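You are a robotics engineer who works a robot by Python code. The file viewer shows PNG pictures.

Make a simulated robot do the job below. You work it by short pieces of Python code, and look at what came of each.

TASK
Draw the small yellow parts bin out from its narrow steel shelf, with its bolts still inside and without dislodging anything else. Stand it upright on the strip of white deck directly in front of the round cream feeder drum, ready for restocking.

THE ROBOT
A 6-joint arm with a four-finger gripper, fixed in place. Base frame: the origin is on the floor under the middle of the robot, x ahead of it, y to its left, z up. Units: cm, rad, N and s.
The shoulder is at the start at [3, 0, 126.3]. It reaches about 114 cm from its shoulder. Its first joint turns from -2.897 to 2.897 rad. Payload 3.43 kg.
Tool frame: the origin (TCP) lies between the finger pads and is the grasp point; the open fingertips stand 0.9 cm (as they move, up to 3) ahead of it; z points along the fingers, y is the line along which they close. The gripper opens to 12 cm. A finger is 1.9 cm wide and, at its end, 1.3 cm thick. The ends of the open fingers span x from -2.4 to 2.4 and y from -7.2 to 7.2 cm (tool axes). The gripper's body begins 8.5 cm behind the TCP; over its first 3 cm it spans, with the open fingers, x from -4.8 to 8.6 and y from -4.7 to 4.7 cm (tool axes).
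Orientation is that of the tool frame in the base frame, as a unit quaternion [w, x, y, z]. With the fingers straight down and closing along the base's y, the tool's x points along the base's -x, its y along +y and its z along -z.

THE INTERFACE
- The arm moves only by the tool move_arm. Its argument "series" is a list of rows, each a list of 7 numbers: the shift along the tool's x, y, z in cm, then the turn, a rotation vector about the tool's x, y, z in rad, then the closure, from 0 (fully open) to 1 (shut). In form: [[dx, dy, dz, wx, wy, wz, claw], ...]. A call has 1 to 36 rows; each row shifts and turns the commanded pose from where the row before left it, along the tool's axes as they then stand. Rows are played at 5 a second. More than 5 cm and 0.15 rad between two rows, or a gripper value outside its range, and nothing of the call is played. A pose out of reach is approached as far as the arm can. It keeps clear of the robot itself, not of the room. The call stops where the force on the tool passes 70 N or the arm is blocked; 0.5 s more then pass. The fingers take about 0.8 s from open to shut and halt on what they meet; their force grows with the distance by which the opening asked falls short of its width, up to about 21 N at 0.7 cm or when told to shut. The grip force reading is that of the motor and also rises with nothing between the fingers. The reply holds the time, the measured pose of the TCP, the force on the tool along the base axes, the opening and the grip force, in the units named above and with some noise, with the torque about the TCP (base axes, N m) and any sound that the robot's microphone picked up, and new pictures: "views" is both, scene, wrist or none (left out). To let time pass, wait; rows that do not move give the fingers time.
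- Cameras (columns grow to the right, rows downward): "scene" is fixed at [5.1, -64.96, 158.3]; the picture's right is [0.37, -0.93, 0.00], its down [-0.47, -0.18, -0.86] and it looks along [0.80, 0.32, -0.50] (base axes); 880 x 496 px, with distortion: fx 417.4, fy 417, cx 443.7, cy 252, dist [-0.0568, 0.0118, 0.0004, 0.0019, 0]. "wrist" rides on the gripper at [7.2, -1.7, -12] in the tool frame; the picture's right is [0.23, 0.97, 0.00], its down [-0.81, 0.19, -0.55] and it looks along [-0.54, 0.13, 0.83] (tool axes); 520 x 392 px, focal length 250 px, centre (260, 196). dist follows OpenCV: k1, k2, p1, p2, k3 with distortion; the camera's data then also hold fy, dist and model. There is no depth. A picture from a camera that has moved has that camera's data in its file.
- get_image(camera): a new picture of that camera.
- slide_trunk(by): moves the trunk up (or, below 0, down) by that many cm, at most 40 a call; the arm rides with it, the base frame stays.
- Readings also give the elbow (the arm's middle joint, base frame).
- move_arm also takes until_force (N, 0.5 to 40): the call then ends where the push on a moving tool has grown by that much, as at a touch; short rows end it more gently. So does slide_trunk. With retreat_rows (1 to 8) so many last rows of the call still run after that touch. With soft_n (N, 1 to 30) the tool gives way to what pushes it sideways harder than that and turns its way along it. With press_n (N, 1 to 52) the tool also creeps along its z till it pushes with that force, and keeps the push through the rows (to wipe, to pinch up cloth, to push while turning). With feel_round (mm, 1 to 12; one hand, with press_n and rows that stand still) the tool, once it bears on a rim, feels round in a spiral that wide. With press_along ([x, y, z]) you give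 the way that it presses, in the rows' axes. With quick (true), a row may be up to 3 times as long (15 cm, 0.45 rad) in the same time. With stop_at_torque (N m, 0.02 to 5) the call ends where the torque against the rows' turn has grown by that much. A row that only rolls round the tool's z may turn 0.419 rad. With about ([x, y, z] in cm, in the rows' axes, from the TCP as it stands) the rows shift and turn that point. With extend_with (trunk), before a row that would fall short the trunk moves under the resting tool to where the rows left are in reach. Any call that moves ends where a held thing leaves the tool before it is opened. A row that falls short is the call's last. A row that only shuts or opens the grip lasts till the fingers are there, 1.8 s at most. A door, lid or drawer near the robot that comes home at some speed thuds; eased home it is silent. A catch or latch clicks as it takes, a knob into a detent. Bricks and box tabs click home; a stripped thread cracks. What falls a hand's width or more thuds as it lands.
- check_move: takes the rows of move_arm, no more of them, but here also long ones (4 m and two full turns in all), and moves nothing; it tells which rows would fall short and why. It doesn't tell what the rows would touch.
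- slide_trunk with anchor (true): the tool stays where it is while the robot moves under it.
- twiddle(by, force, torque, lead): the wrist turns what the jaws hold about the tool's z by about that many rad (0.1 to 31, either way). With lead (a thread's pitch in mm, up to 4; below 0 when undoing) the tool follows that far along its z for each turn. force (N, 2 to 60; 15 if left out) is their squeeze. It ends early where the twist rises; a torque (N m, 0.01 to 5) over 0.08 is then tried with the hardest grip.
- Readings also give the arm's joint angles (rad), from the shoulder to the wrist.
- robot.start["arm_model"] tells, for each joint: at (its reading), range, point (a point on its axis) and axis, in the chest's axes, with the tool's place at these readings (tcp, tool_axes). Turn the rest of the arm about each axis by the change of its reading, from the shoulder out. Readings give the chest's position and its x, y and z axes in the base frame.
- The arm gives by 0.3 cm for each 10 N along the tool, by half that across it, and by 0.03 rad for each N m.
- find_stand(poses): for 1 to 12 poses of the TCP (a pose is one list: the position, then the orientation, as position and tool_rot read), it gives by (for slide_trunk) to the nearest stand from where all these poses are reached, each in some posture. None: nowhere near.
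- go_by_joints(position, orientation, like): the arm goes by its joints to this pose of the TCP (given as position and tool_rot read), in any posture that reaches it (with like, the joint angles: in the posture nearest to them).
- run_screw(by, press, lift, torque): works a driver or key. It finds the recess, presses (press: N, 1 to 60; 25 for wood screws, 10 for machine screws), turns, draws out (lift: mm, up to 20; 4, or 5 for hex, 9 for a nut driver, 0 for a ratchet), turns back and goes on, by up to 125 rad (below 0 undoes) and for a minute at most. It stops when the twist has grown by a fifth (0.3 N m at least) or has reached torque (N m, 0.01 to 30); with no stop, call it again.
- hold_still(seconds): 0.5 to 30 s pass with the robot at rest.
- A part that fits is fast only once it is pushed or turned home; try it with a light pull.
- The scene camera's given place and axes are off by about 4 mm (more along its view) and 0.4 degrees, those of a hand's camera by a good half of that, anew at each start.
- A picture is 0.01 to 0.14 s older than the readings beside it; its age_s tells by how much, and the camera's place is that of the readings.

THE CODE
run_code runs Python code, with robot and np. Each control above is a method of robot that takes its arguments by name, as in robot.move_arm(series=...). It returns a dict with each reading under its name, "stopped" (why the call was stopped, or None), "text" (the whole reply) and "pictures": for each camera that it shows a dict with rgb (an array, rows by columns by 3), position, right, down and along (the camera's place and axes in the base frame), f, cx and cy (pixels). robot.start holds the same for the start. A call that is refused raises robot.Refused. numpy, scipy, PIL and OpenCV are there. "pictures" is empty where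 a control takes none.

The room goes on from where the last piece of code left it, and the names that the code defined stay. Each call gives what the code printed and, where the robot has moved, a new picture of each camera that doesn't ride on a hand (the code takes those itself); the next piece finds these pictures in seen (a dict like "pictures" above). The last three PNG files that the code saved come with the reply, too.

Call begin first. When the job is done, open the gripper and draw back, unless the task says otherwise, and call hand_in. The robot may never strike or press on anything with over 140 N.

Request:
begin()

```text
The code runs in /workdir/runs/start0.
clock: 0.0
position: [54.91, 0.6, 127.76]
tool_rot: [-0.001, -0.001, 1.0, 0.0]
contact_force: [0.2, -0.1, -0.1]
ft_torque: [-0.02, -0.01, 0.03]
finger_gap: 11.96
gripper_force: 0.1
joint angles: [-0.01, 0.152, 0.0, 1.981, 0.0, 1.569, 0.009]
elbow: [9.43, 0.05, 167.6]
trunk travel left (down, up): [-25.0, 29.0]
chest position: [0.32, 0.13, 126.3]
chest axes: [[1.0, 0.0004, -0.0024], [-0.0004, 1.0, -0.0006], [0.0024, 0.0006, 1.0]]
at 0 s; pictures: scene
```

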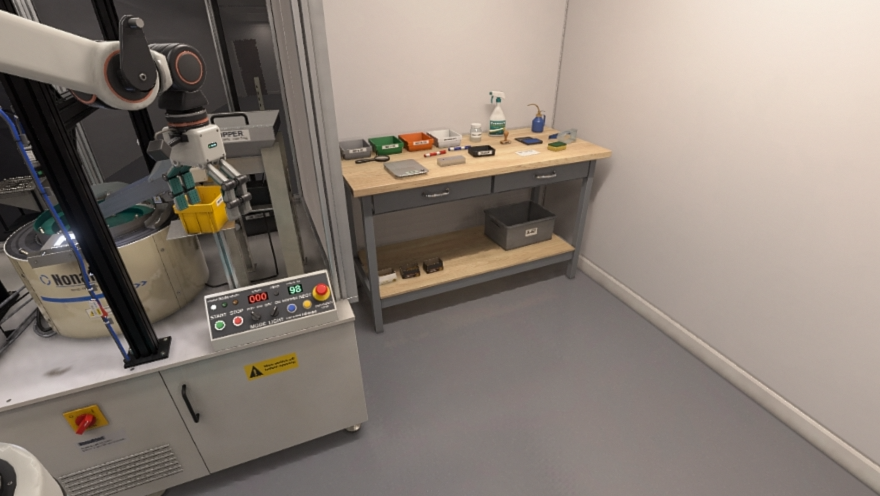

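```python
from PIL import Image
import cv2
print(robot.start.keys())
print(robot.start['arm_model'])
r=robot.get_image(camera='wrist')
p=r['pictures']['wrist']
print({k:v for k,v in p.items() if k!='rgb'})
Image.fromarray(p['rgb']).resize((1040,784),Image.LANCZOS).save('w.png')
s=robot.get_image(camera='scene')['pictures']['scene']
print({k:v for k,v in s.items() if k!='rgb'})
Image.fromarray(s['rgb'][80:420,0:380]).resize((1330,1190),Image.LANCZOS).save('s.png')
```

```text
dict_keys(['stopped', 'text', 'clock', 'position', 'tool_rot', 'contact_force', 'ft_torque', 'finger_gap', 'gripper_force', 'joint angles', 'elbow', 'trunk travel left (down, up)', 'chest position', 'chest axes', 'pictures', 'arm_model'])
{'at': [-0.00995, 0.15167, 0.0, 1.98025, 0.0, 1.5694, 0.0096], 'range': [[-2.86234, 2.86234], [-0.90757, 1.46608], [0.0, 0.0], [0.48869, 2.9147], [-2.86234, 2.86234], [-2.00713, 2.00713], [-3.00197, 3.00197]], 'point': [[2.74, -0.07, -17.42], [2.7, -0.08, 0.08], [4.56, -0.07, 12.42], [8.89, -0.04, 41.22], [44.15, 0.32, 26.02], [54.15, 0.42, 26.04], [54.17, 0.42, 19.54]], 'axis': [[0.0024, 0.0006, -1.0], [0.0, 0.0, 0.0], [0.0, 0.0, 0.0], [0.0, 0.0, 0.0], [1.0, 0.01, 0.0024], [-0.01, 1.0, 0.0005], [0.0038, 0.0006, -1.0]], 'slides': [False, False, False, False, False, False, False], 'tcp': [54.24, 0.43, 1.74], 'tool_axes': [[-1.0, -0.0004, -0.0038], [-0.0004, 1.0, 0.0006], [0.0038, 0.0006, -1.0]]}
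{'position': array([ 47.63,  -1.06, 139.7 ]), 'right': array([-0.2301,  0.9732, -0.0011]), 'down': array([0.8107, 0.1924, 0.5529]), 'along': array([ 0.5383,  0.1263, -0.8332]), 'f': 250.1, 'cx': 260.0, 'cy': 196.0, 'age_s': 0.105}
{'position': array([  5.1 , -64.96, 158.3 ]), 'right': array([ 0.3657, -0.9307,  0.    ]), 'down': array([-0.4672, -0.1836, -0.8649]), 'along': array([ 0.8049,  0.3163, -0.502 ]), 'f': 417.4, 'cx': 443.7, 'cy': 252.0, 'fy': 417.0, 'dist': array([-0.0568,  0.0118,  0.0004,  0.0019,  0.    ]), 'model': 'radial', 'age_s': 0.082}
at 0 s; pictures: w.png, s.png
```

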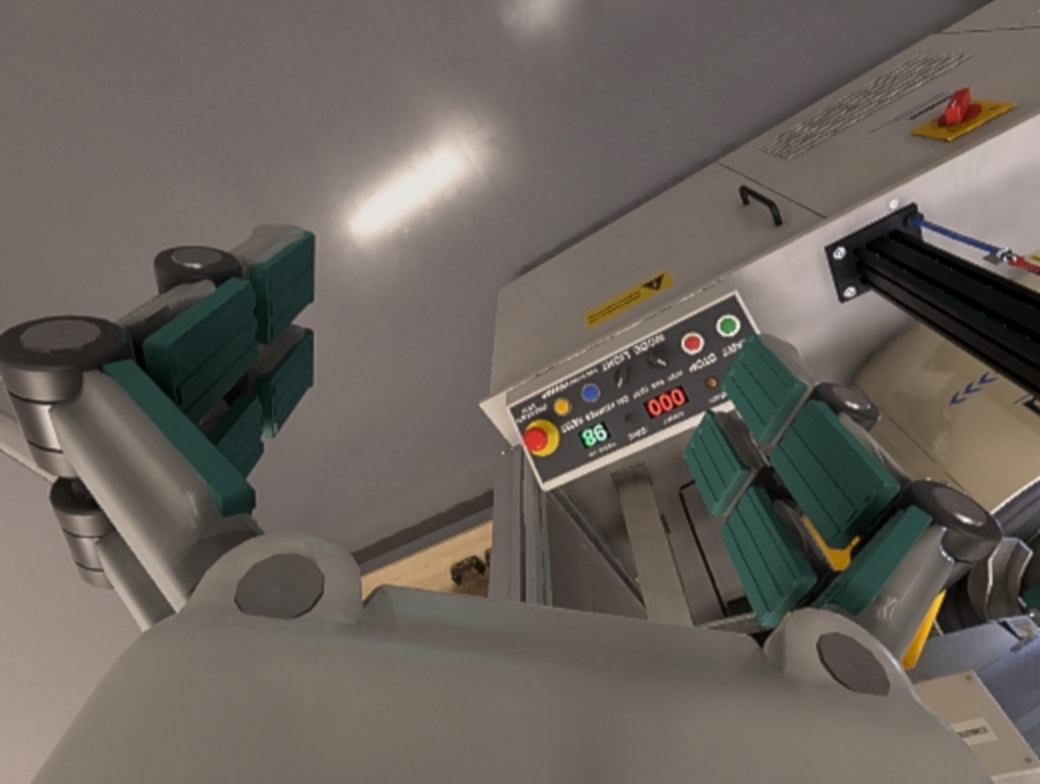

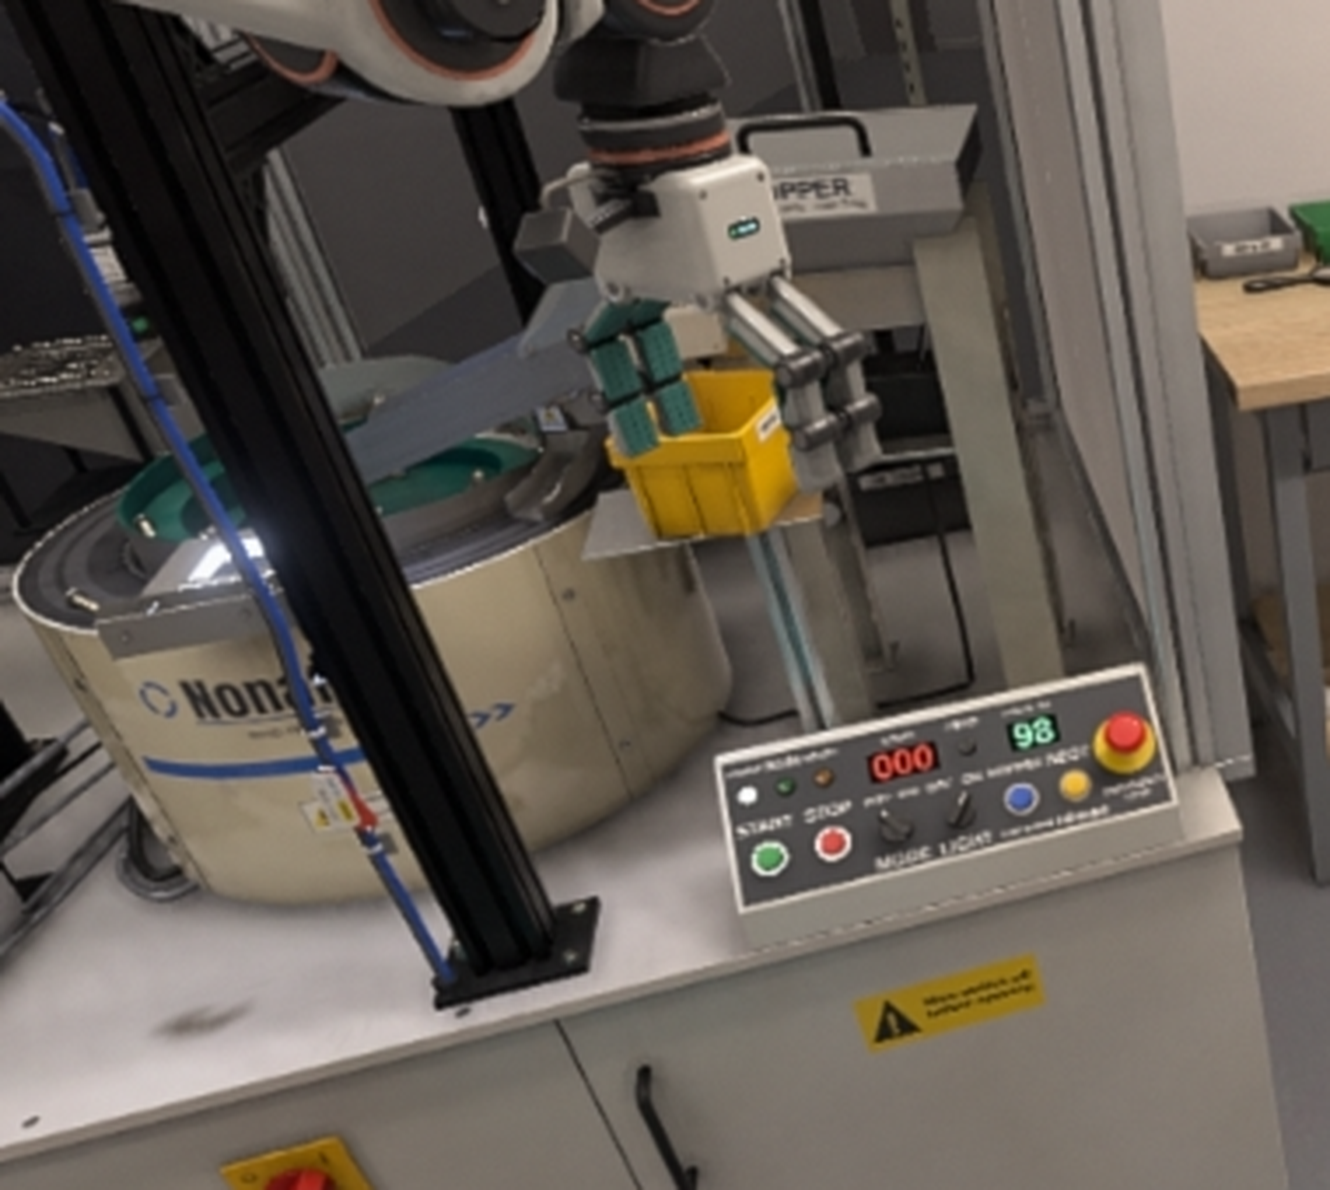

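```python
from scipy.spatial.transform import Rotation as Rot
def ray(p,u,v):
    if 'dist' in p:
        K=np.array([[p['f'],0,p['cx']],[0,p.get('fy',p['f']),p['cy']],[0,0,1]])
        x,y=cv2.undistortPoints(np.array([[[u,v]]],float),K,np.array(p['dist']))[0,0]
    else:
        x=(u-p['cx'])/p['f'];y=(v-p['cy'])/p['f']
    d=x*np.array(p['right'])+y*np.array(p['down'])+np.array(p['along'])
    return np.array(p['position'],float),d/np.linalg.norm(d)
def tri(obs):
    A=np.zeros((3,3));b=np.zeros(3);R=[]
    for p,u,v in obs:
        o,d=ray(p,u,v);M=np.eye(3)-np.outer(d,d);A+=M;b+=M@o;R.append((o,M))
    X=np.linalg.solve(A,b)
    return X.round(2),[round(float(np.linalg.norm(M@(X-o))),2) for o,M in R]
def onz(p,u,v,z):
    o,d=ray(p,u,v);return (o+d*(z-o[2])/d[2]).round(2)
def proj(p,X):
    X=np.atleast_2d(np.array(X,float))-np.array(p['position'])
    c=np.stack([X@p['right'],X@p['down'],X@p['along']],1)
    K=np.array([[p['f'],0,p['cx']],[0,p.get('fy',p['f']),p['cy']],[0,0,1]])
    return cv2.projectPoints(c,np.zeros(3),np.zeros(3),K,np.array(p.get('dist',np.zeros(5)),float))[0][:,0]
w0=p;s0=s
def S(u,v): return (s0,(u+.5)/3.5-.5,80+(v+.5)/3.5-.5)
def W(u,v): return (w0,(u+.5)/2-.5,(v+.5)/2-.5)
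for n,a,b in [('start',(769,858),(728,326)),('stop',(833,843),(692,343)),('estop',(1124,733),(537,439)),('blue',(1021,797),(590,393)),
 ('panel TL',(716,757),(767,345)),('panel TR',(1143,664),(544,490)),('panel BL',(740,912),(738,291)),('postbase FR',(590,972),(826,245)),('postbase FL',(437,1006),(916,203)),('postbase BR',(598,897),(838,302)),('deck corner',(1240,825),(480,403)),('deck screw',(462,1012),(894,204))]:
    print(n,tri([S(*a),W(*b)]))
```

```text
start (array([70.86, 34.6 , 75.94]), [0.38, 0.38])
stop (array([74.44, 30.65, 76.15]), [0.35, 0.35])
estop (array([93.2 , 12.32, 80.59]), [0.21, 0.21])
blue (array([85.63, 18.82, 76.76]), [0.32, 0.32])
panel TL (array([67.21, 31.96, 89.88]), [0.02, 0.02])
panel TR (array([101.11,  15.41,  82.79]), [0.23, 0.23])
panel BL (array([66.84, 35.23, 72.7 ]), [0.22, 0.22])
postbase FR (array([58.89, 46.51, 68.4 ]), [0.12, 0.12])
postbase FL (array([50.86, 55.49, 68.22]), [0.2, 0.2])
postbase BR (array([65.67, 52.66, 69.51]), [0.57, 0.57])
deck corner (array([96.42,  3.32, 69.86]), [0.01, 0.01])
deck screw (array([51.56, 53.09, 67.83]), [0.39, 0.39])
at 0 s; pictures: none, as the robot has not moved
```

```python
def q2R(q): return Rot.from_quat([q[1],q[2],q[3],q[0]]).as_matrix()
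def R2q(R):
    q=Rot.from_matrix(R).as_quat();return [float(q[3]),float(q[0]),float(q[1]),float(q[2])]
state={'r':robot.start}
def cur():
    r=state['r'];return np.array(r['position'],float),q2R(r['tool_rot'])
def rows_to(P0,R0,P1,R1,claw,step=3.0,astep=0.1,n=None):
    P1=np.array(P1,float)
    rv=Rot.from_matrix(R0.T@R1).as_rotvec()
    if n is None: n=max(1,int(np.ceil(max(np.linalg.norm(P1-P0)/step,np.linalg.norm(rv)/astep))))
    rows=[];R=R0.copy()
    for i in range(n):
        d=R.T@((P1-P0)/n)
        rows.append([*map(float,d),*map(float,rv/n),claw])
        R=R@Rot.from_rotvec(rv/n).as_matrix()
    return rows
def show(r):
    print({k:r.get(k) for k in ['stopped','clock','position','tool_rot','contact_force','ft_torque','finger_gap','gripper_force','joint angles','elbow']})
def goto(P1,R1,claw,step=3.0,astep=0.1,views='none',verbose=True,**kw):
    P0,R0=cur()
    rows=rows_to(P0,R0,P1,R1,claw,step,astep)
    while rows:
        ch=rows[:36];rows=rows[36:]
        r=robot.move_arm(series=ch,views=views if not rows else 'none',**kw);state['r']=r
        if r['stopped']: print('STOPPED',r['text']);break
    if verbose: show(r)
    return r
def check(P1,R1,claw=0):
    P0,R0=cur()
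    print(robot.check_move(series=rows_to(P0,R0,P1,R1,claw,5,0.15)[:36])['text'])
Rdown=np.array([[-1,0,0],[0,1,0],[0,0,-1.]])
def ori(yaw,tilt,roll=0):
    # yaw (deg) heading, tilt (deg) fingers from straight down toward heading, roll about tool z
    return Rot.from_euler('z',yaw,degrees=True).as_matrix()@Rot.from_euler('y',-tilt,degrees=True).as_matrix()@Rdown@Rot.from_euler('z',roll,degrees=True).as_matrix()
pics={}
def snap(name,cam='wrist',scale=2,flip=False):
    p=robot.get_image(camera=cam)['pictures'][cam];pics[name]=p
    im=Image.fromarray(p['rgb']);im=im.resize((im.width*scale,im.height*scale),Image.LANCZOS)
    if flip: im=im.rotate(180)
    im.save(name+'.png');return p
R1=ori(45,40)
print(R1.round(2))
check([55,5,130],R1)
r=goto([55,5,130],R1,0)
snap('w1')
```

```text
[[-0.54 -0.71  0.45]
 [-0.54  0.71  0.45]
 [-0.64  0.   -0.77]]
every row is in reach
{'stopped': None, 'clock': 3.4, 'position': [54.89, 4.89, 130.0], 'tool_rot': [0.316, -0.359, 0.869, 0.129], 'contact_force': [-0.6, -0.2, 0.3], 'ft_torque': [-0.01, -0.03, 0.01], 'finger_gap': 11.96, 'gripper_force': 0.0, 'joint angles': [0.15, -0.058, 0.0, 2.093, 0.593, 1.175, -1.058], 'elbow': [0.65, 0.13, 167.89]}
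at 3 s; pictures: scene, w1.png
```

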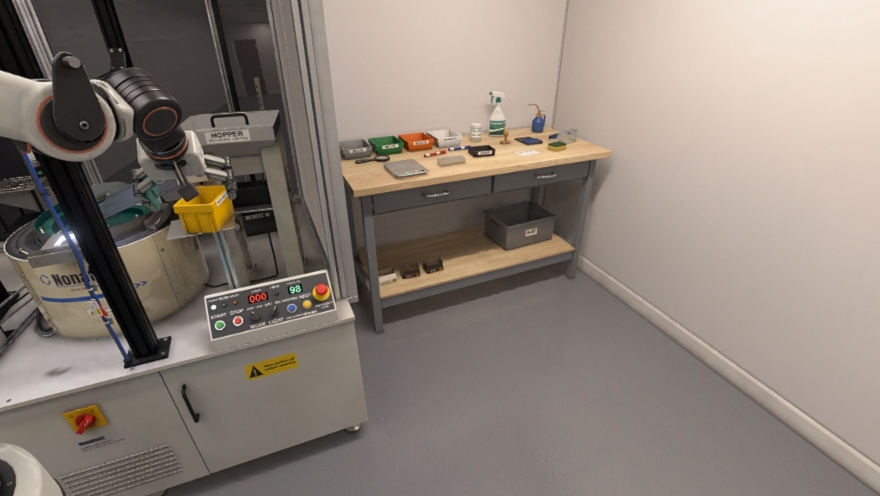

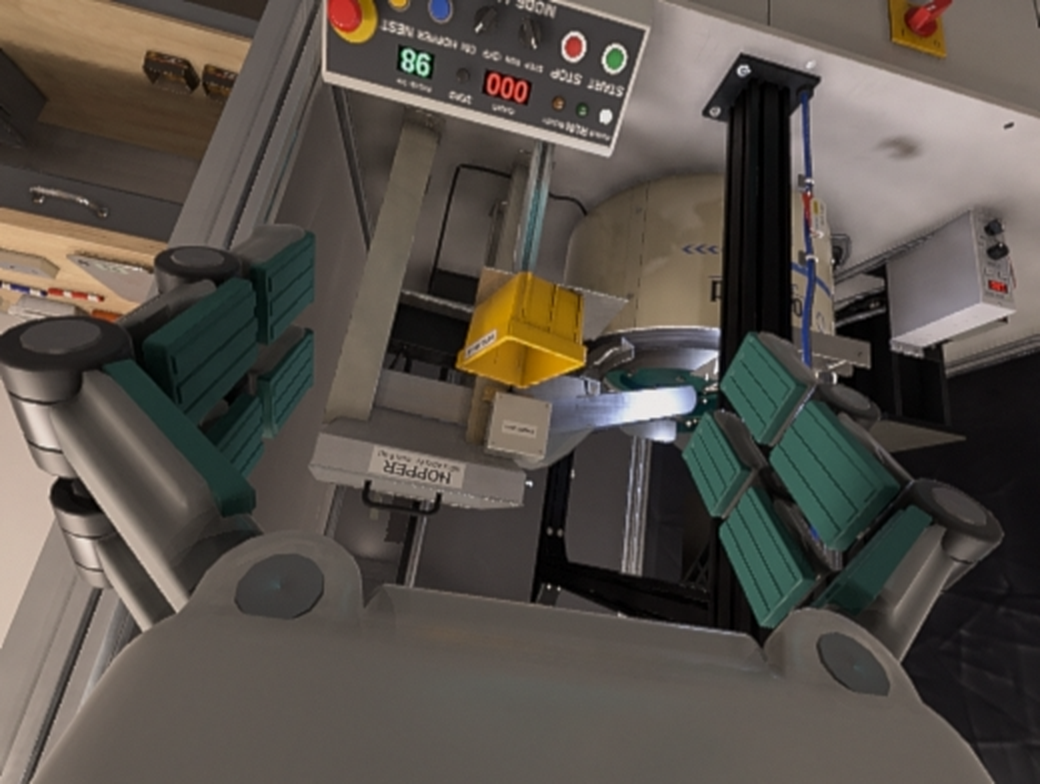

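```python
def crop(p,box,k,name,grid=10):
    from PIL import ImageDraw
    x0,y0,x1,y1=box
    im=Image.fromarray(p['rgb'][y0:y1,x0:x1]).resize(((x1-x0)*k,(y1-y0)*k),Image.BICUBIC)
    d=ImageDraw.Draw(im)
    if grid:
        for x in range((x0//grid+1)*grid,x1,grid):
            X=(x-x0+.5)*k;d.line([(X,0),(X,8)],fill=(255,0,0));d.text((X+2,8),str(x),fill=(255,60,60))
        for y in range((y0//grid+1)*grid,y1,grid):
            Y=(y-y0+.5)*k;d.line([(0,Y),(8,Y)],fill=(255,0,0));d.text((10,Y-4),str(y),fill=(255,60,60))
    im.save(name+'.png')
    return lambda u,v:(p,x0+(u+.5)/k-.5,y0+(v+.5)/k-.5)
pics['s1']=seen['scene']
A=crop(pics['s1'],(150,160,260,260),10,'a')
B=crop(pics['w1'],(215,120,325,240),9,'b')
```

```text
at 3 s; pictures: a.png, b.png
```

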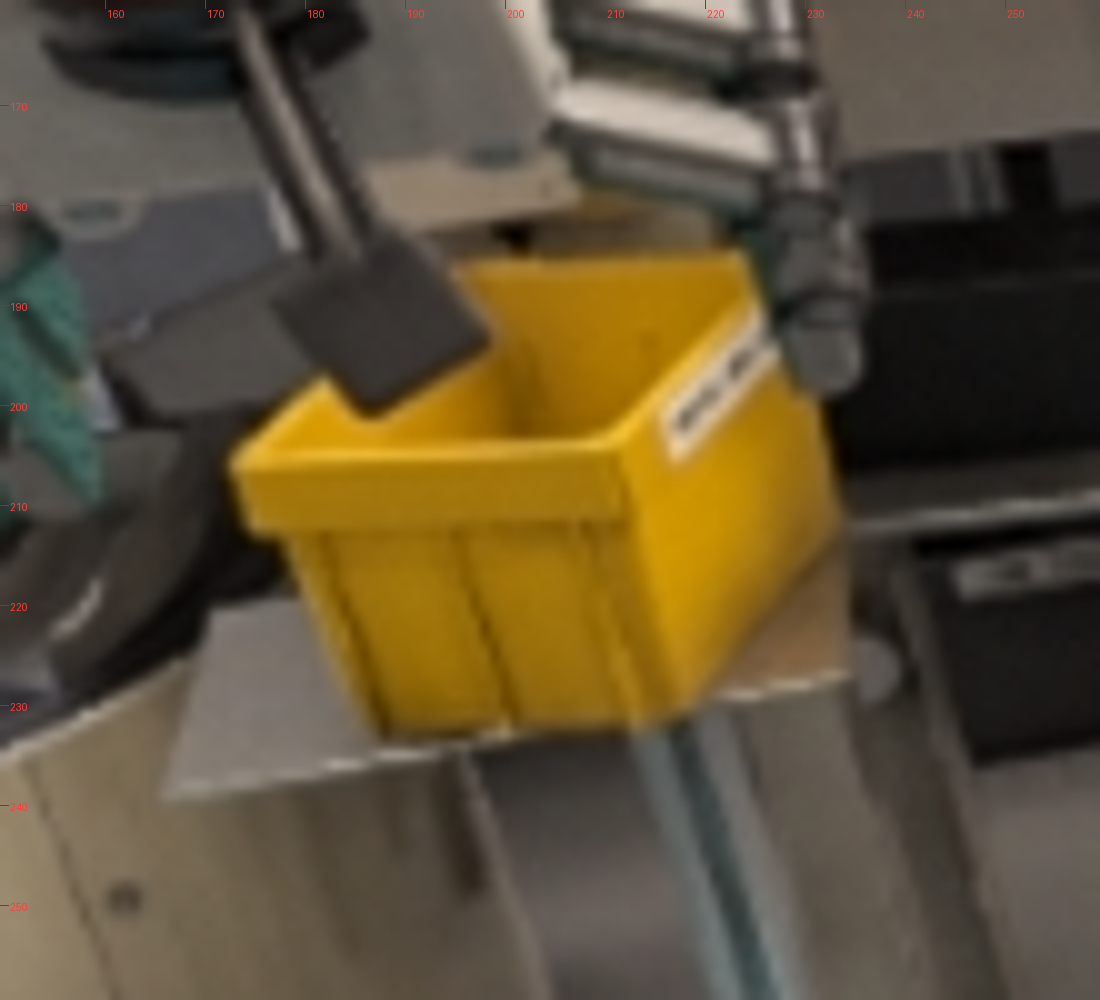

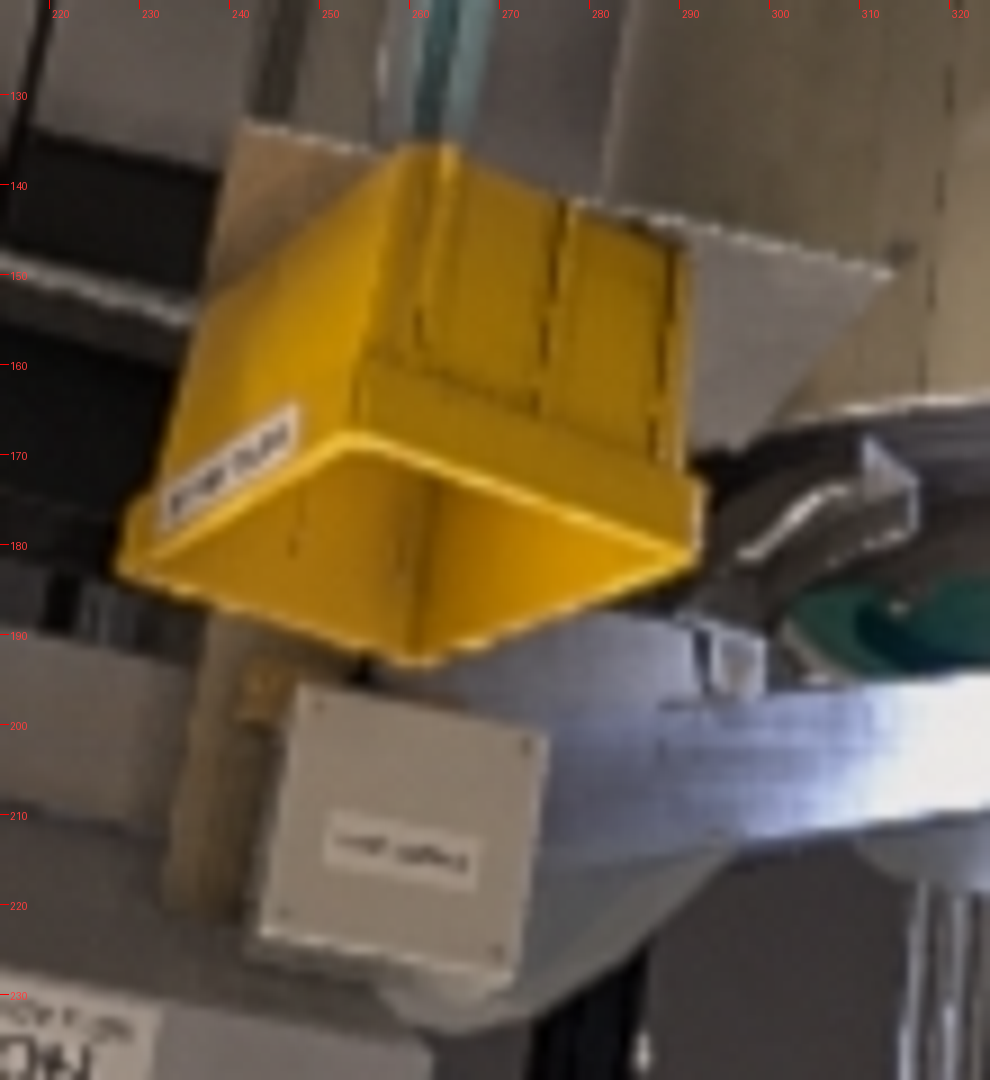

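```python
for n,a,b in [('rim near',(615,440),(350,435)),('rim left',(232,462),(702,557)),('rim right',(742,255),(118,572)),('shelf FL',(165,797),(893,273)),('shelf FR',(850,677),(243,122)),('bot near',(670,722),(425,146)),('bot left',(375,737),(688,245)),('bot right',(843,530),(205,305))]:
    print(n,tri([A(*a),B(*b)]))
```

```text
rim near (array([ 76.55,  30.01, 114.68]), [0.12, 0.12])
rim left (array([ 78.21,  48.94, 110.19]), [0.19, 0.19])
rim right (array([ 77.78,  24.93, 119.99]), [0.05, 0.05])
shelf FL (array([ 72.59,  48.34, 102.02]), [0.23, 0.23])
shelf FR (array([ 83.12,  31.53, 104.26]), [0.2, 0.2])
bot near (array([ 79.35,  34.6 , 104.04]), [0.3, 0.3])
bot left (array([ 75.66,  42.26, 103.75]), [0.38, 0.38])
bot right (array([ 88.83,  37.19, 105.66]), [0.23, 0.23])
at 3 s; pictures: none, as the robot has not moved
```

```python
R1=ori(20,30)
check([52,28,128],R1)
r=goto([52,28,128],R1,0)
snap('w2')
R1=ori(75,25)
check([73,10,130],R1)
r=goto([73,10,130],R1,0)
snap('w3')
```

```text
every row is in reach
{'stopped': None, 'clock': 5.5, 'position': [51.78, 27.86, 128.08], 'tool_rot': [0.256, -0.168, 0.951, 0.045], 'contact_force': [0.0, -0.1, 0.0], 'ft_torque': [0.01, 0.01, 0.0], 'finger_gap': 11.96, 'gripper_force': 0.1, 'joint angles': [-0.562, 0.01, 0.0, 2.075, -0.119, 1.056, 0.244], 'elbow': [3.67, 0.22, 167.65]}
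every row is in reach
{'stopped': None, 'clock': 8.2, 'position': [73.16, 10.26, 129.97], 'tool_rot': [0.171, -0.594, 0.775, 0.133], 'contact_force': [-0.1, 0.5, -0.4], 'ft_torque': [-0.07, 0.01, 0.01], 'finger_gap': 11.96, 'gripper_force': 0.0, 'joint angles': [-0.002, 0.504, 0.0, 1.847, 0.426, 1.459, -1.332], 'elbow': [23.21, 0.18, 162.71]}
at 8 s; pictures: scene, w2.png, w3.png
```

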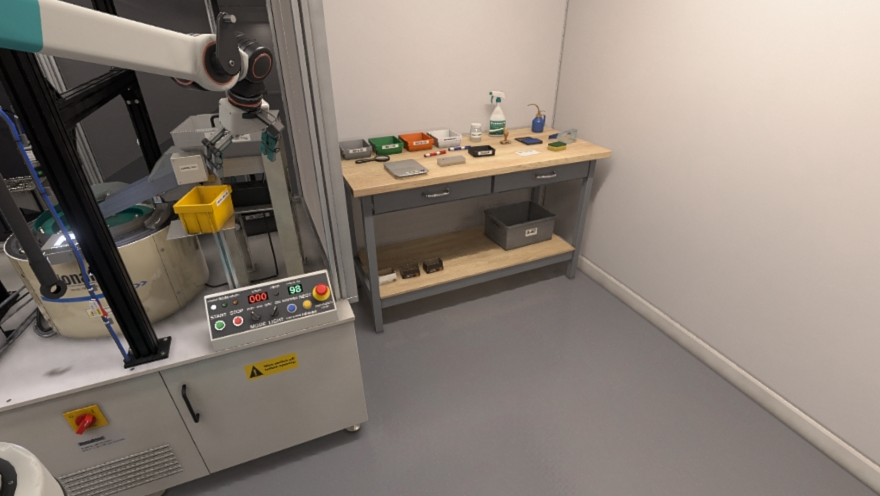

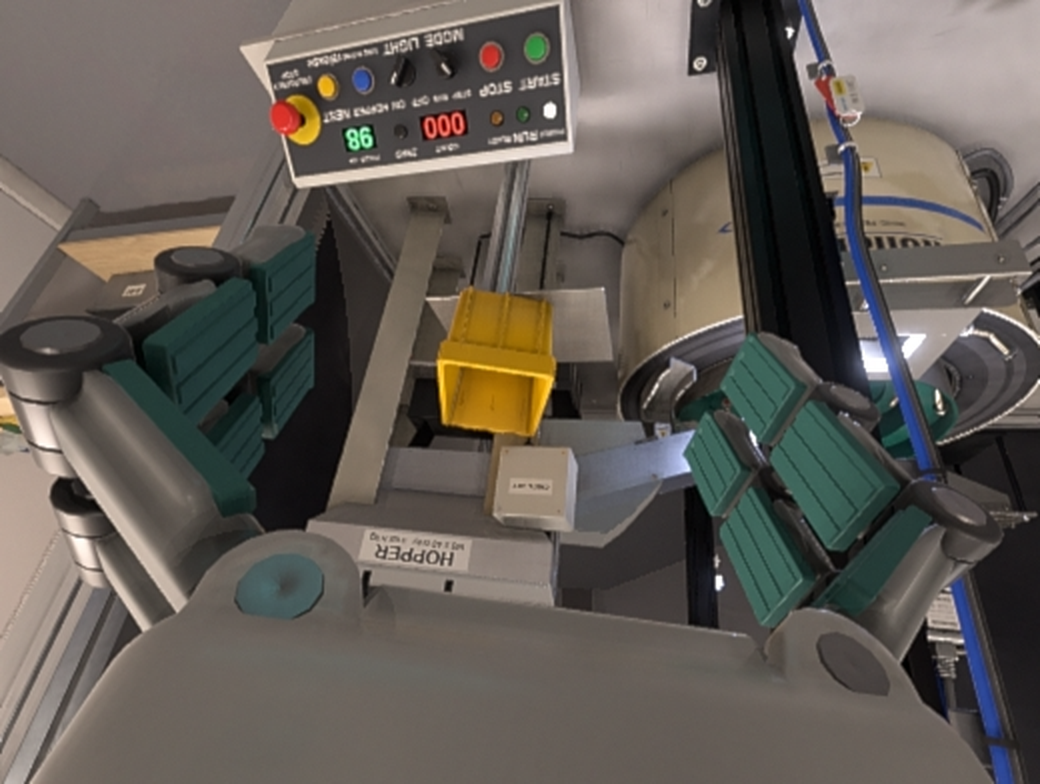

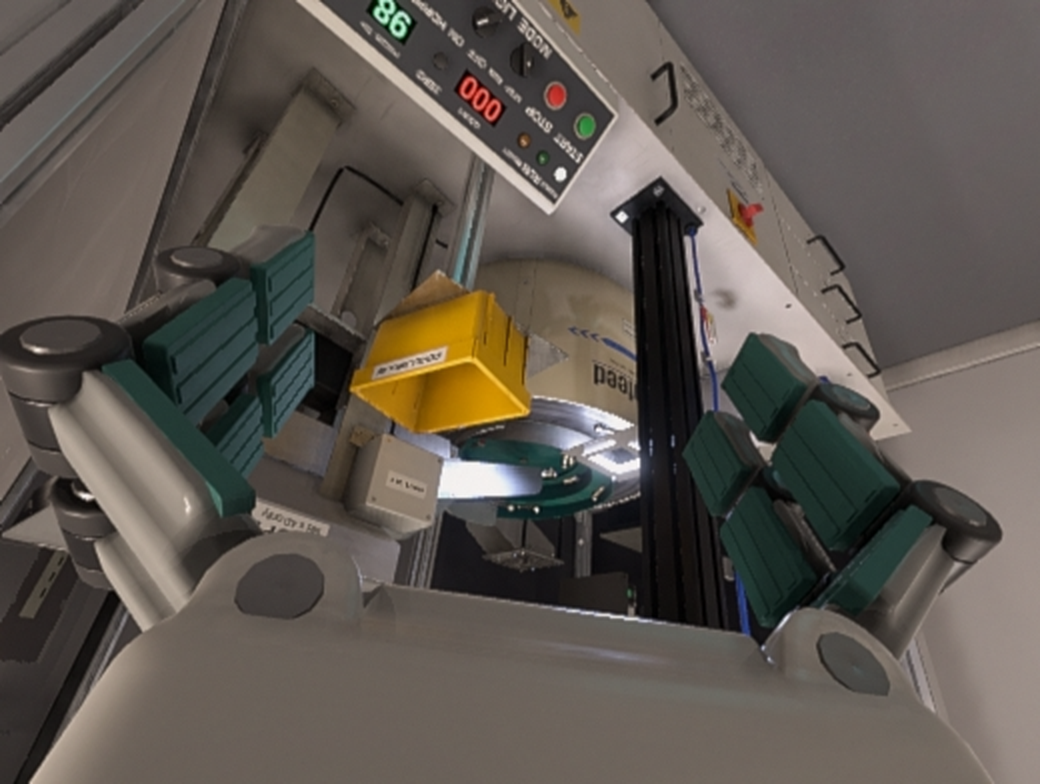

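```python
pics['s2']=seen['scene']
C=crop(pics['w2'],(200,130,320,275),8,'c')
D=crop(pics['w3'],(165,125,295,275),8,'d')
E=crop(pics['s2'],(150,140,260,250),10,'e')
```

```text
at 8 s; pictures: c.png, d.png, e.png
```

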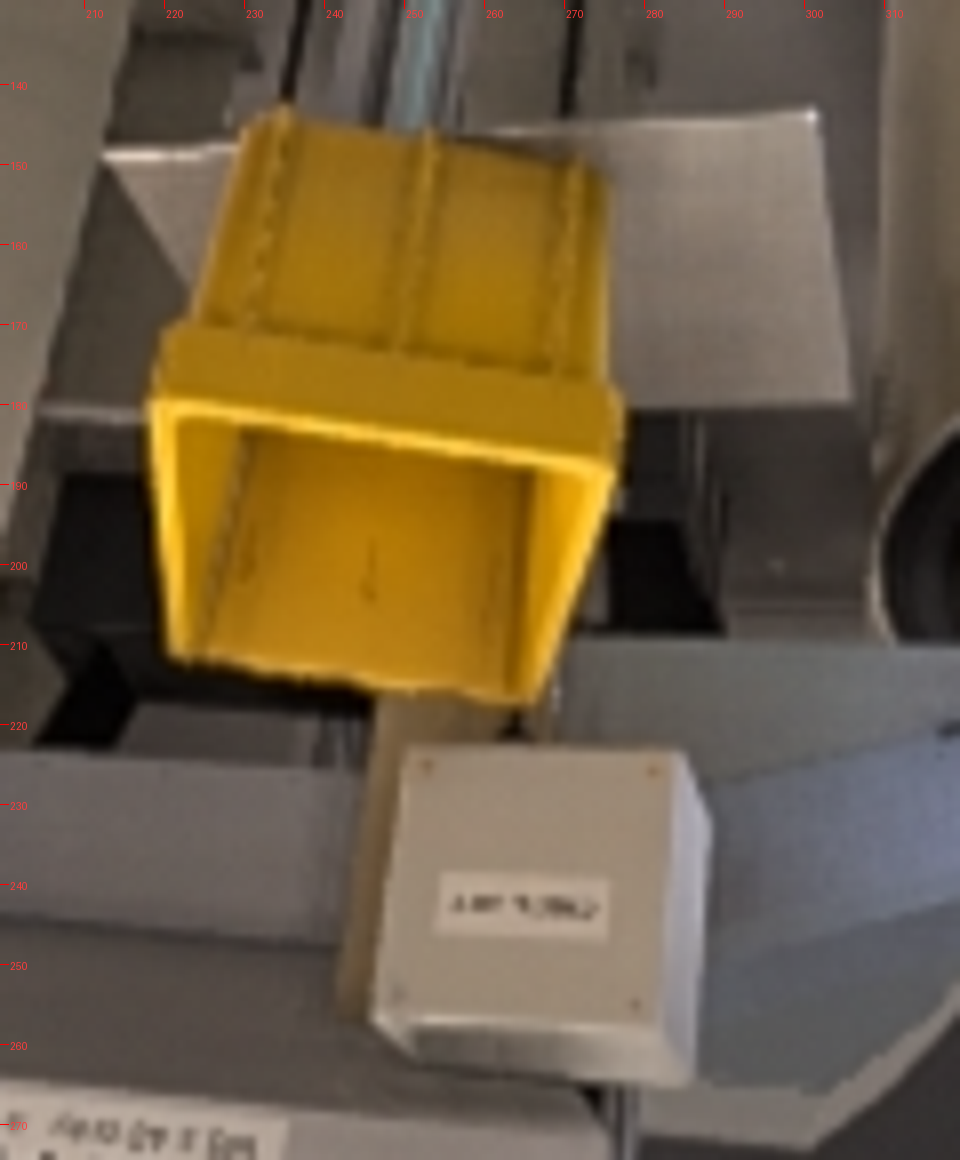

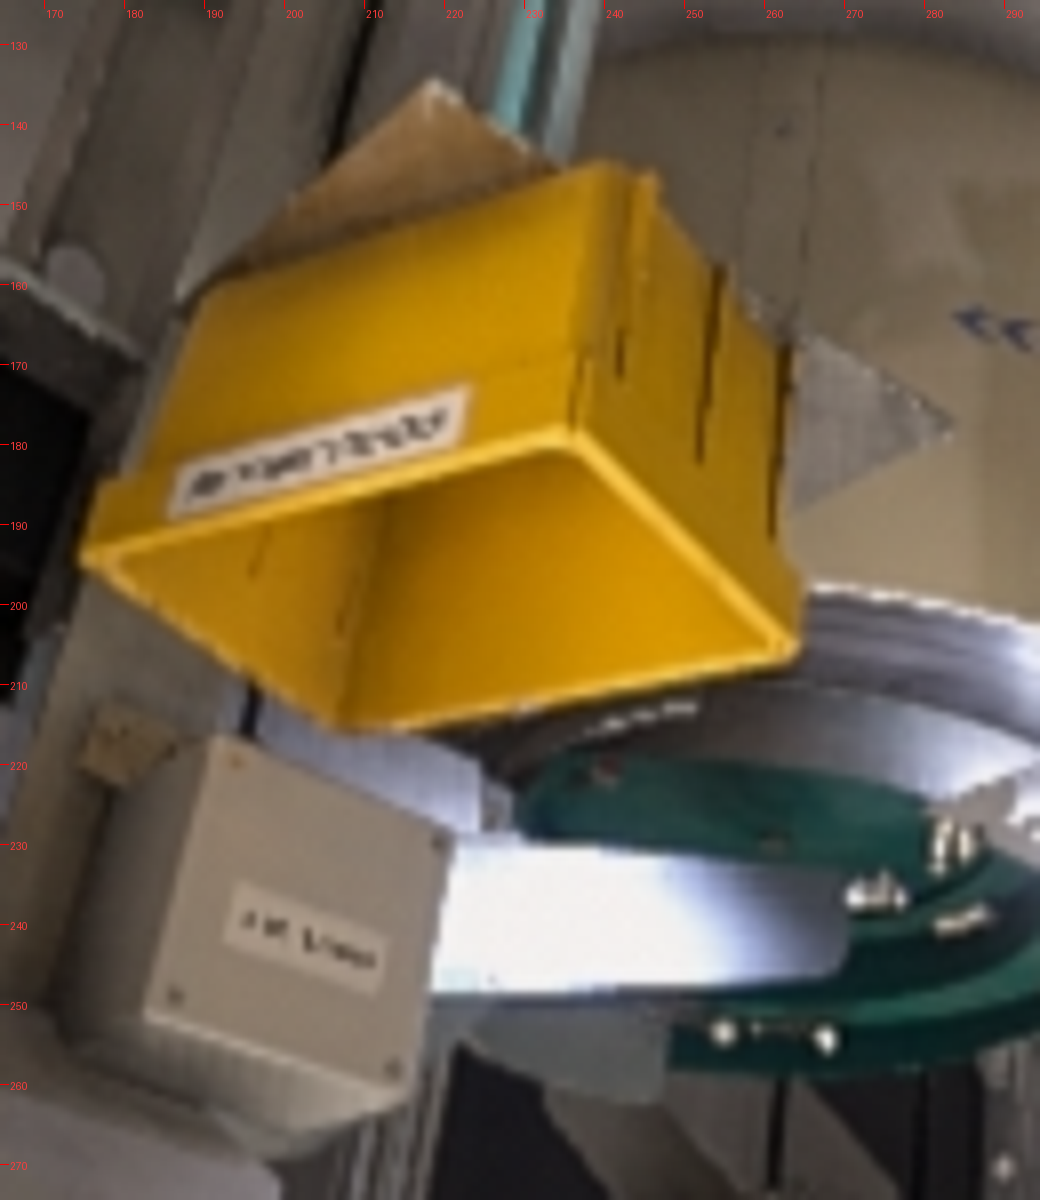

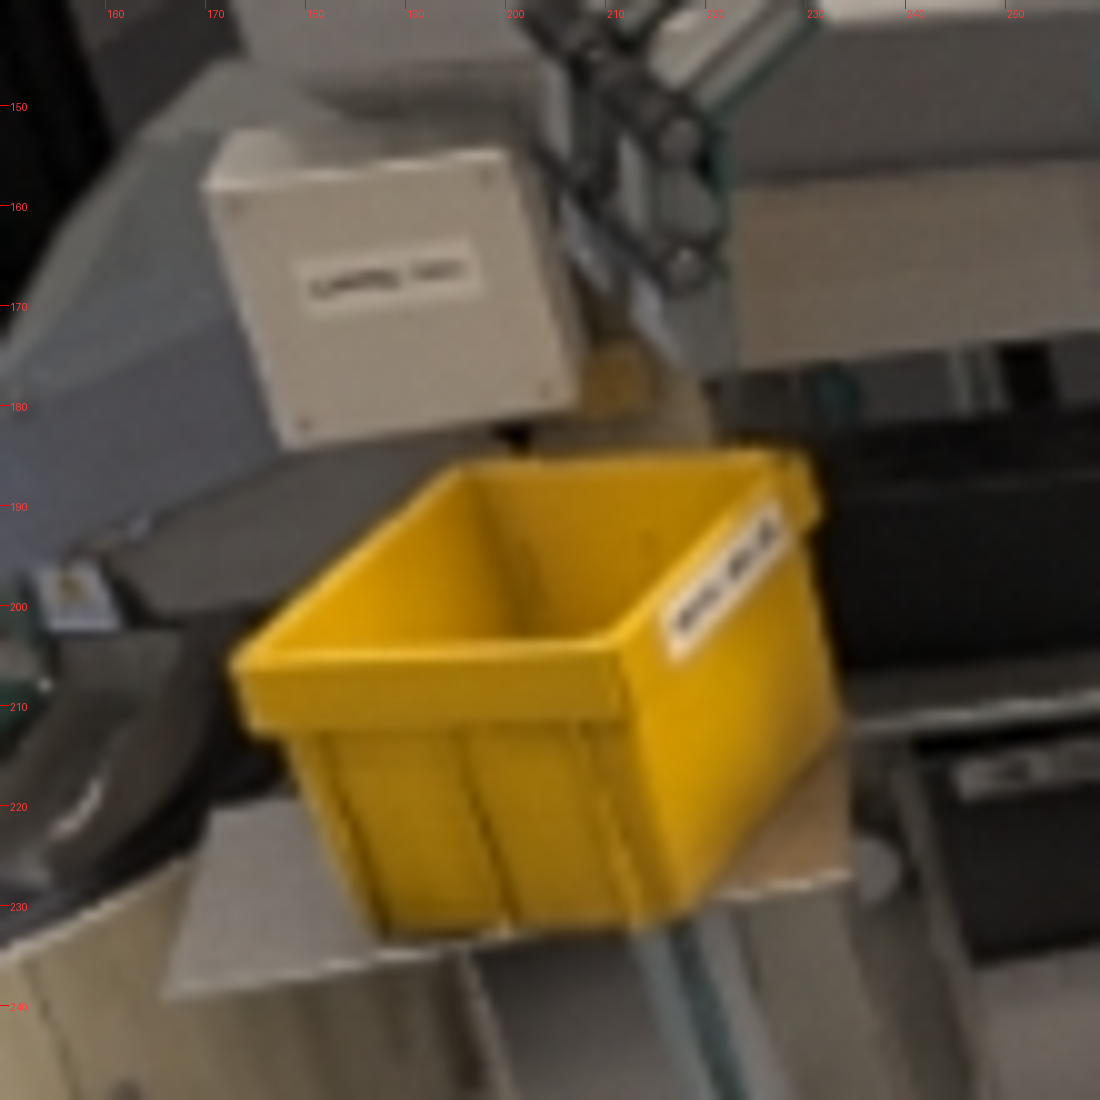

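```python
L=[('rim near',[E(622,643),B(350,433),C(148,398),D(577,428)]),
('rim left',[E(230,660),B(703,560),C(618,466),D(803,655)]),
('rim right',[E(803,452),B(116,572),C(172,660),D(78,558)]),
('rim far',[E(458,462),B(420,665),C(538,705),D(345,735)]),
('shelf FL',[E(165,997),B(893,273),C(815,112),D(955,428)]),
('shelf FR',[E(850,877),B(243,122),C(102,155),D(435,80)]),
('shelf BL',[E(212,812),C(850,402)]),
('bot near',[E(680,920),B(408,146),C(245,125),D(612,162)]),
('bot left',[E(370,935),B(692,252),C(610,175)]),
('bot right',[E(843,725),B(205,305),D(200,293)]),
('box FBL',[E(285,447),B(547,735),C(680,750),D(455,838)]),
('box FBR',[E(575,405),B(300,685),C(408,746),D(218,738)]),
('box FTL',[E(203,186),B(515,975),C(660,1028),D(402,1090)]),
('box FTR',[E(508,152),B(260,935),C(373,1015),D(147,1013)]),
]
G={}
for n,o in L:
    G[n]=tri(o)[0]
    print(n,tri(o), tri([x for x in o if x[0] is not pics['s2']])[0] if len(o)>2 else '')
```

```text
rim near (array([ 80.02,  34.01, 112.4 ]), [0.32, 0.07, 0.13, 0.24]) [ 80.16  34.   112.32]
rim left (array([ 75.38,  44.03, 112.22]), [0.45, 0.11, 0.17, 0.3]) [ 75.51  43.96 112.14]
rim right (array([ 93.57,  40.58, 112.49]), [0.71, 0.23, 0.11, 0.41]) [ 94.02  40.64 112.34]
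rim far (array([ 89.18,  50.7 , 112.15]), [0.71, 0.24, 0.12, 0.42]) [ 89.49  50.7  111.98]
shelf FL (array([ 71.76,  46.45, 102.85]), [0.47, 0.16, 0.19, 0.3]) [ 71.9   46.38 102.77]
shelf FR (array([ 84.53,  32.76, 103.26]), [0.49, 0.06, 0.12, 0.39]) [ 84.8   32.76 103.1 ]
shelf BL (array([ 79.33,  54.11, 104.24]), [0.2, 0.2]) 
bot near (array([ 80.52,  35.15, 103.45]), [0.62, 0.2, 0.15, 0.34]) [ 80.76  35.08 103.38]
bot left (array([ 76.27,  43.38, 103.34]), [0.38, 0.35, 0.11]) [ 76.87  43.73 102.87]
bot right (array([ 93.23,  41.77, 102.88]), [0.64, 0.24, 0.41]) [ 93.52  41.64 102.7 ]
box FBL (array([ 86.15,  54.07, 113.51]), [0.76, 0.22, 0.29, 0.36]) [ 86.4   53.96 113.45]
box FBR (array([ 91.75,  47.9 , 113.67]), [0.73, 0.23, 0.18, 0.38]) [ 92.12  47.92 113.54]
box FTL (array([ 86.29,  54.22, 121.56]), [0.8, 0.14, 0.3, 0.5]) [ 86.51  54.07 121.47]
box FTR (array([ 91.74,  47.93, 121.81]), [0.58, 0.23, 0.14, 0.36]) [ 92.02  47.93 121.76]
at 8 s; pictures: none, as the robot has not moved
```

```python
R1=ori(45,10)
r=goto([55,15,128],R1,0,verbose=False)
check([32,42,120],R1)
r=goto([32,42,120],R1,0)
snap('w4')
R1=ori(30,5)
check([20,58,112],R1)
```

```text
every row is in reach
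{'stopped': None, 'clock': 13.2, 'position': [31.68, 41.65, 120.01], 'tool_rot': [0.082, -0.382, 0.92, 0.034], 'contact_force': [-0.3, -0.2, -0.2], 'ft_torque': [0.02, -0.02, -0.04], 'finger_gap': 11.96, 'gripper_force': 0.1, 'joint angles': [-0.984, 0.133, 0.0, 2.227, -0.033, 1.395, 0.197], 'elbow': [6.28, 4.63, 167.87]}
would fall short: row 1, 2, 3, 4, 5 (row 1: the arm would meet the robot's body; short by 2.0 cm and 0.017 rad; the last pose is in reach with the trunk moved by 10.0 cm; with extend_with the robot looks for a place from which the rows are in reach)
at 13 s; pictures: scene, w4.png
```

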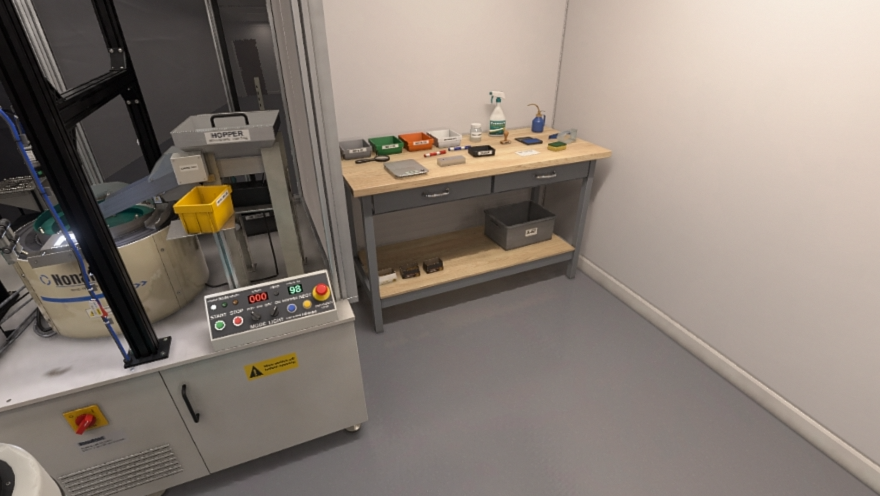

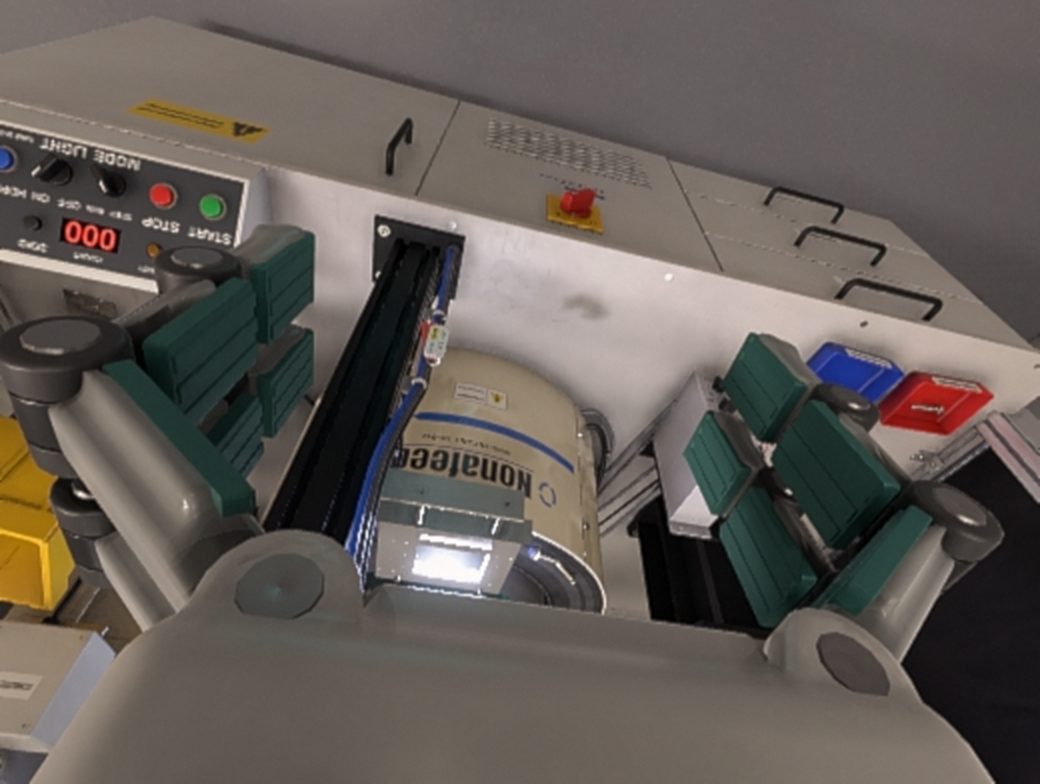

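```python
pics['s3']=seen['scene']
def Wn(n): return lambda u,v:(pics[n],(u+.5)/2-.5,(v+.5)/2-.5)
W1,W2,W3,W4=[Wn(n) for n in ['w1','w2','w3','w4']]
print('screw FR',tri([W1(744,71),W3(658,190),W4(384,231),W(839,253),S(570,957)]))
print('screw BR',tri([W1(714,111),W3(622,216),W2(700,64),W(850,293),S(580,907)]))
print('deck screw',tri([W1(810,64),W3(701,210),W4(453,227),W(894,204),S(462,1012)]))
print('deck screw2',tri([W1(1008,125),W3(788,306),W4(668,277),S(30,1121)]))
print('stain',tri([W1(900,148),W3(724,297),W4(588,305),S(200,1020)]))
def ortho(p,z,name,xr=(10,110),yr=(0,110),k=9):
    xs=np.arange(xr[1],xr[0],-1/k);ys=np.arange(yr[1],yr[0],-1/k)
    X,Y=np.meshgrid(xs,ys,indexing='ij')
    P=np.stack([X.ravel(),Y.ravel(),np.full(X.size,z)],1)
    c=(P-p['position'])@np.array([p['right'],p['down'],p['along']]).T
    x=c[:,0]/c[:,2];y=c[:,1]/c[:,2]
    if 'dist' in p:
        k1,k2,p1,p2,_=p['dist'];r2=x*x+y*y;f=1+k1*r2+k2*r2*r2
        x,y=x*f+2*p1*x*y+p2*(r2+2*x*x),y*f+p1*(r2+2*y*y)+2*p2*x*y
    u=(x*p['f']+p['cx']).reshape(X.shape).astype('f');v=(y*p.get('fy',p['f'])+p['cy']).reshape(X.shape).astype('f')
    im=cv2.remap(p['rgb'],u,v,cv2.INTER_CUBIC)
    from PIL import ImageDraw
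    im=Image.fromarray(im);d=ImageDraw.Draw(im)
    g=10 if k<20 else 2
    for x in range(int(np.ceil(xr[0]/g))*g,int(xr[1]),g):
        for y in range(int(np.ceil(yr[0]/g))*g,int(yr[1]),g):
            U=(yr[1]-y)*k;V=(xr[1]-x)*k
            d.ellipse([U-2,V-2,U+2,V+2],fill=(255,0,0));d.text((U+3,V),f'{x},{y}',fill=(255,0,0))
    im.save(name+'.png')
ortho(pics['w4'],68,'o1');ortho(pics['s3'],68,'o2');ortho(pics['w1'],68,'o3')
```

```text
screw FR (array([59.36, 48.71, 68.86]), [0.23, 0.62, 0.03, 0.19, 0.57])
screw BR (array([64.35, 53.64, 68.83]), [0.17, 0.56, 0.1, 0.2, 0.64])
deck screw (array([51.78, 53.28, 67.31]), [0.24, 0.48, 0.15, 0.14, 0.66])
deck screw2 (array([29.79, 75.05, 67.39]), [0.17, 0.52, 0.2, 0.6])
stain (array([41.99, 73.9 , 67.13]), [0.32, 0.9, 0.23, 0.83])
at 13 s; pictures: o1.png, o2.png, o3.png
```

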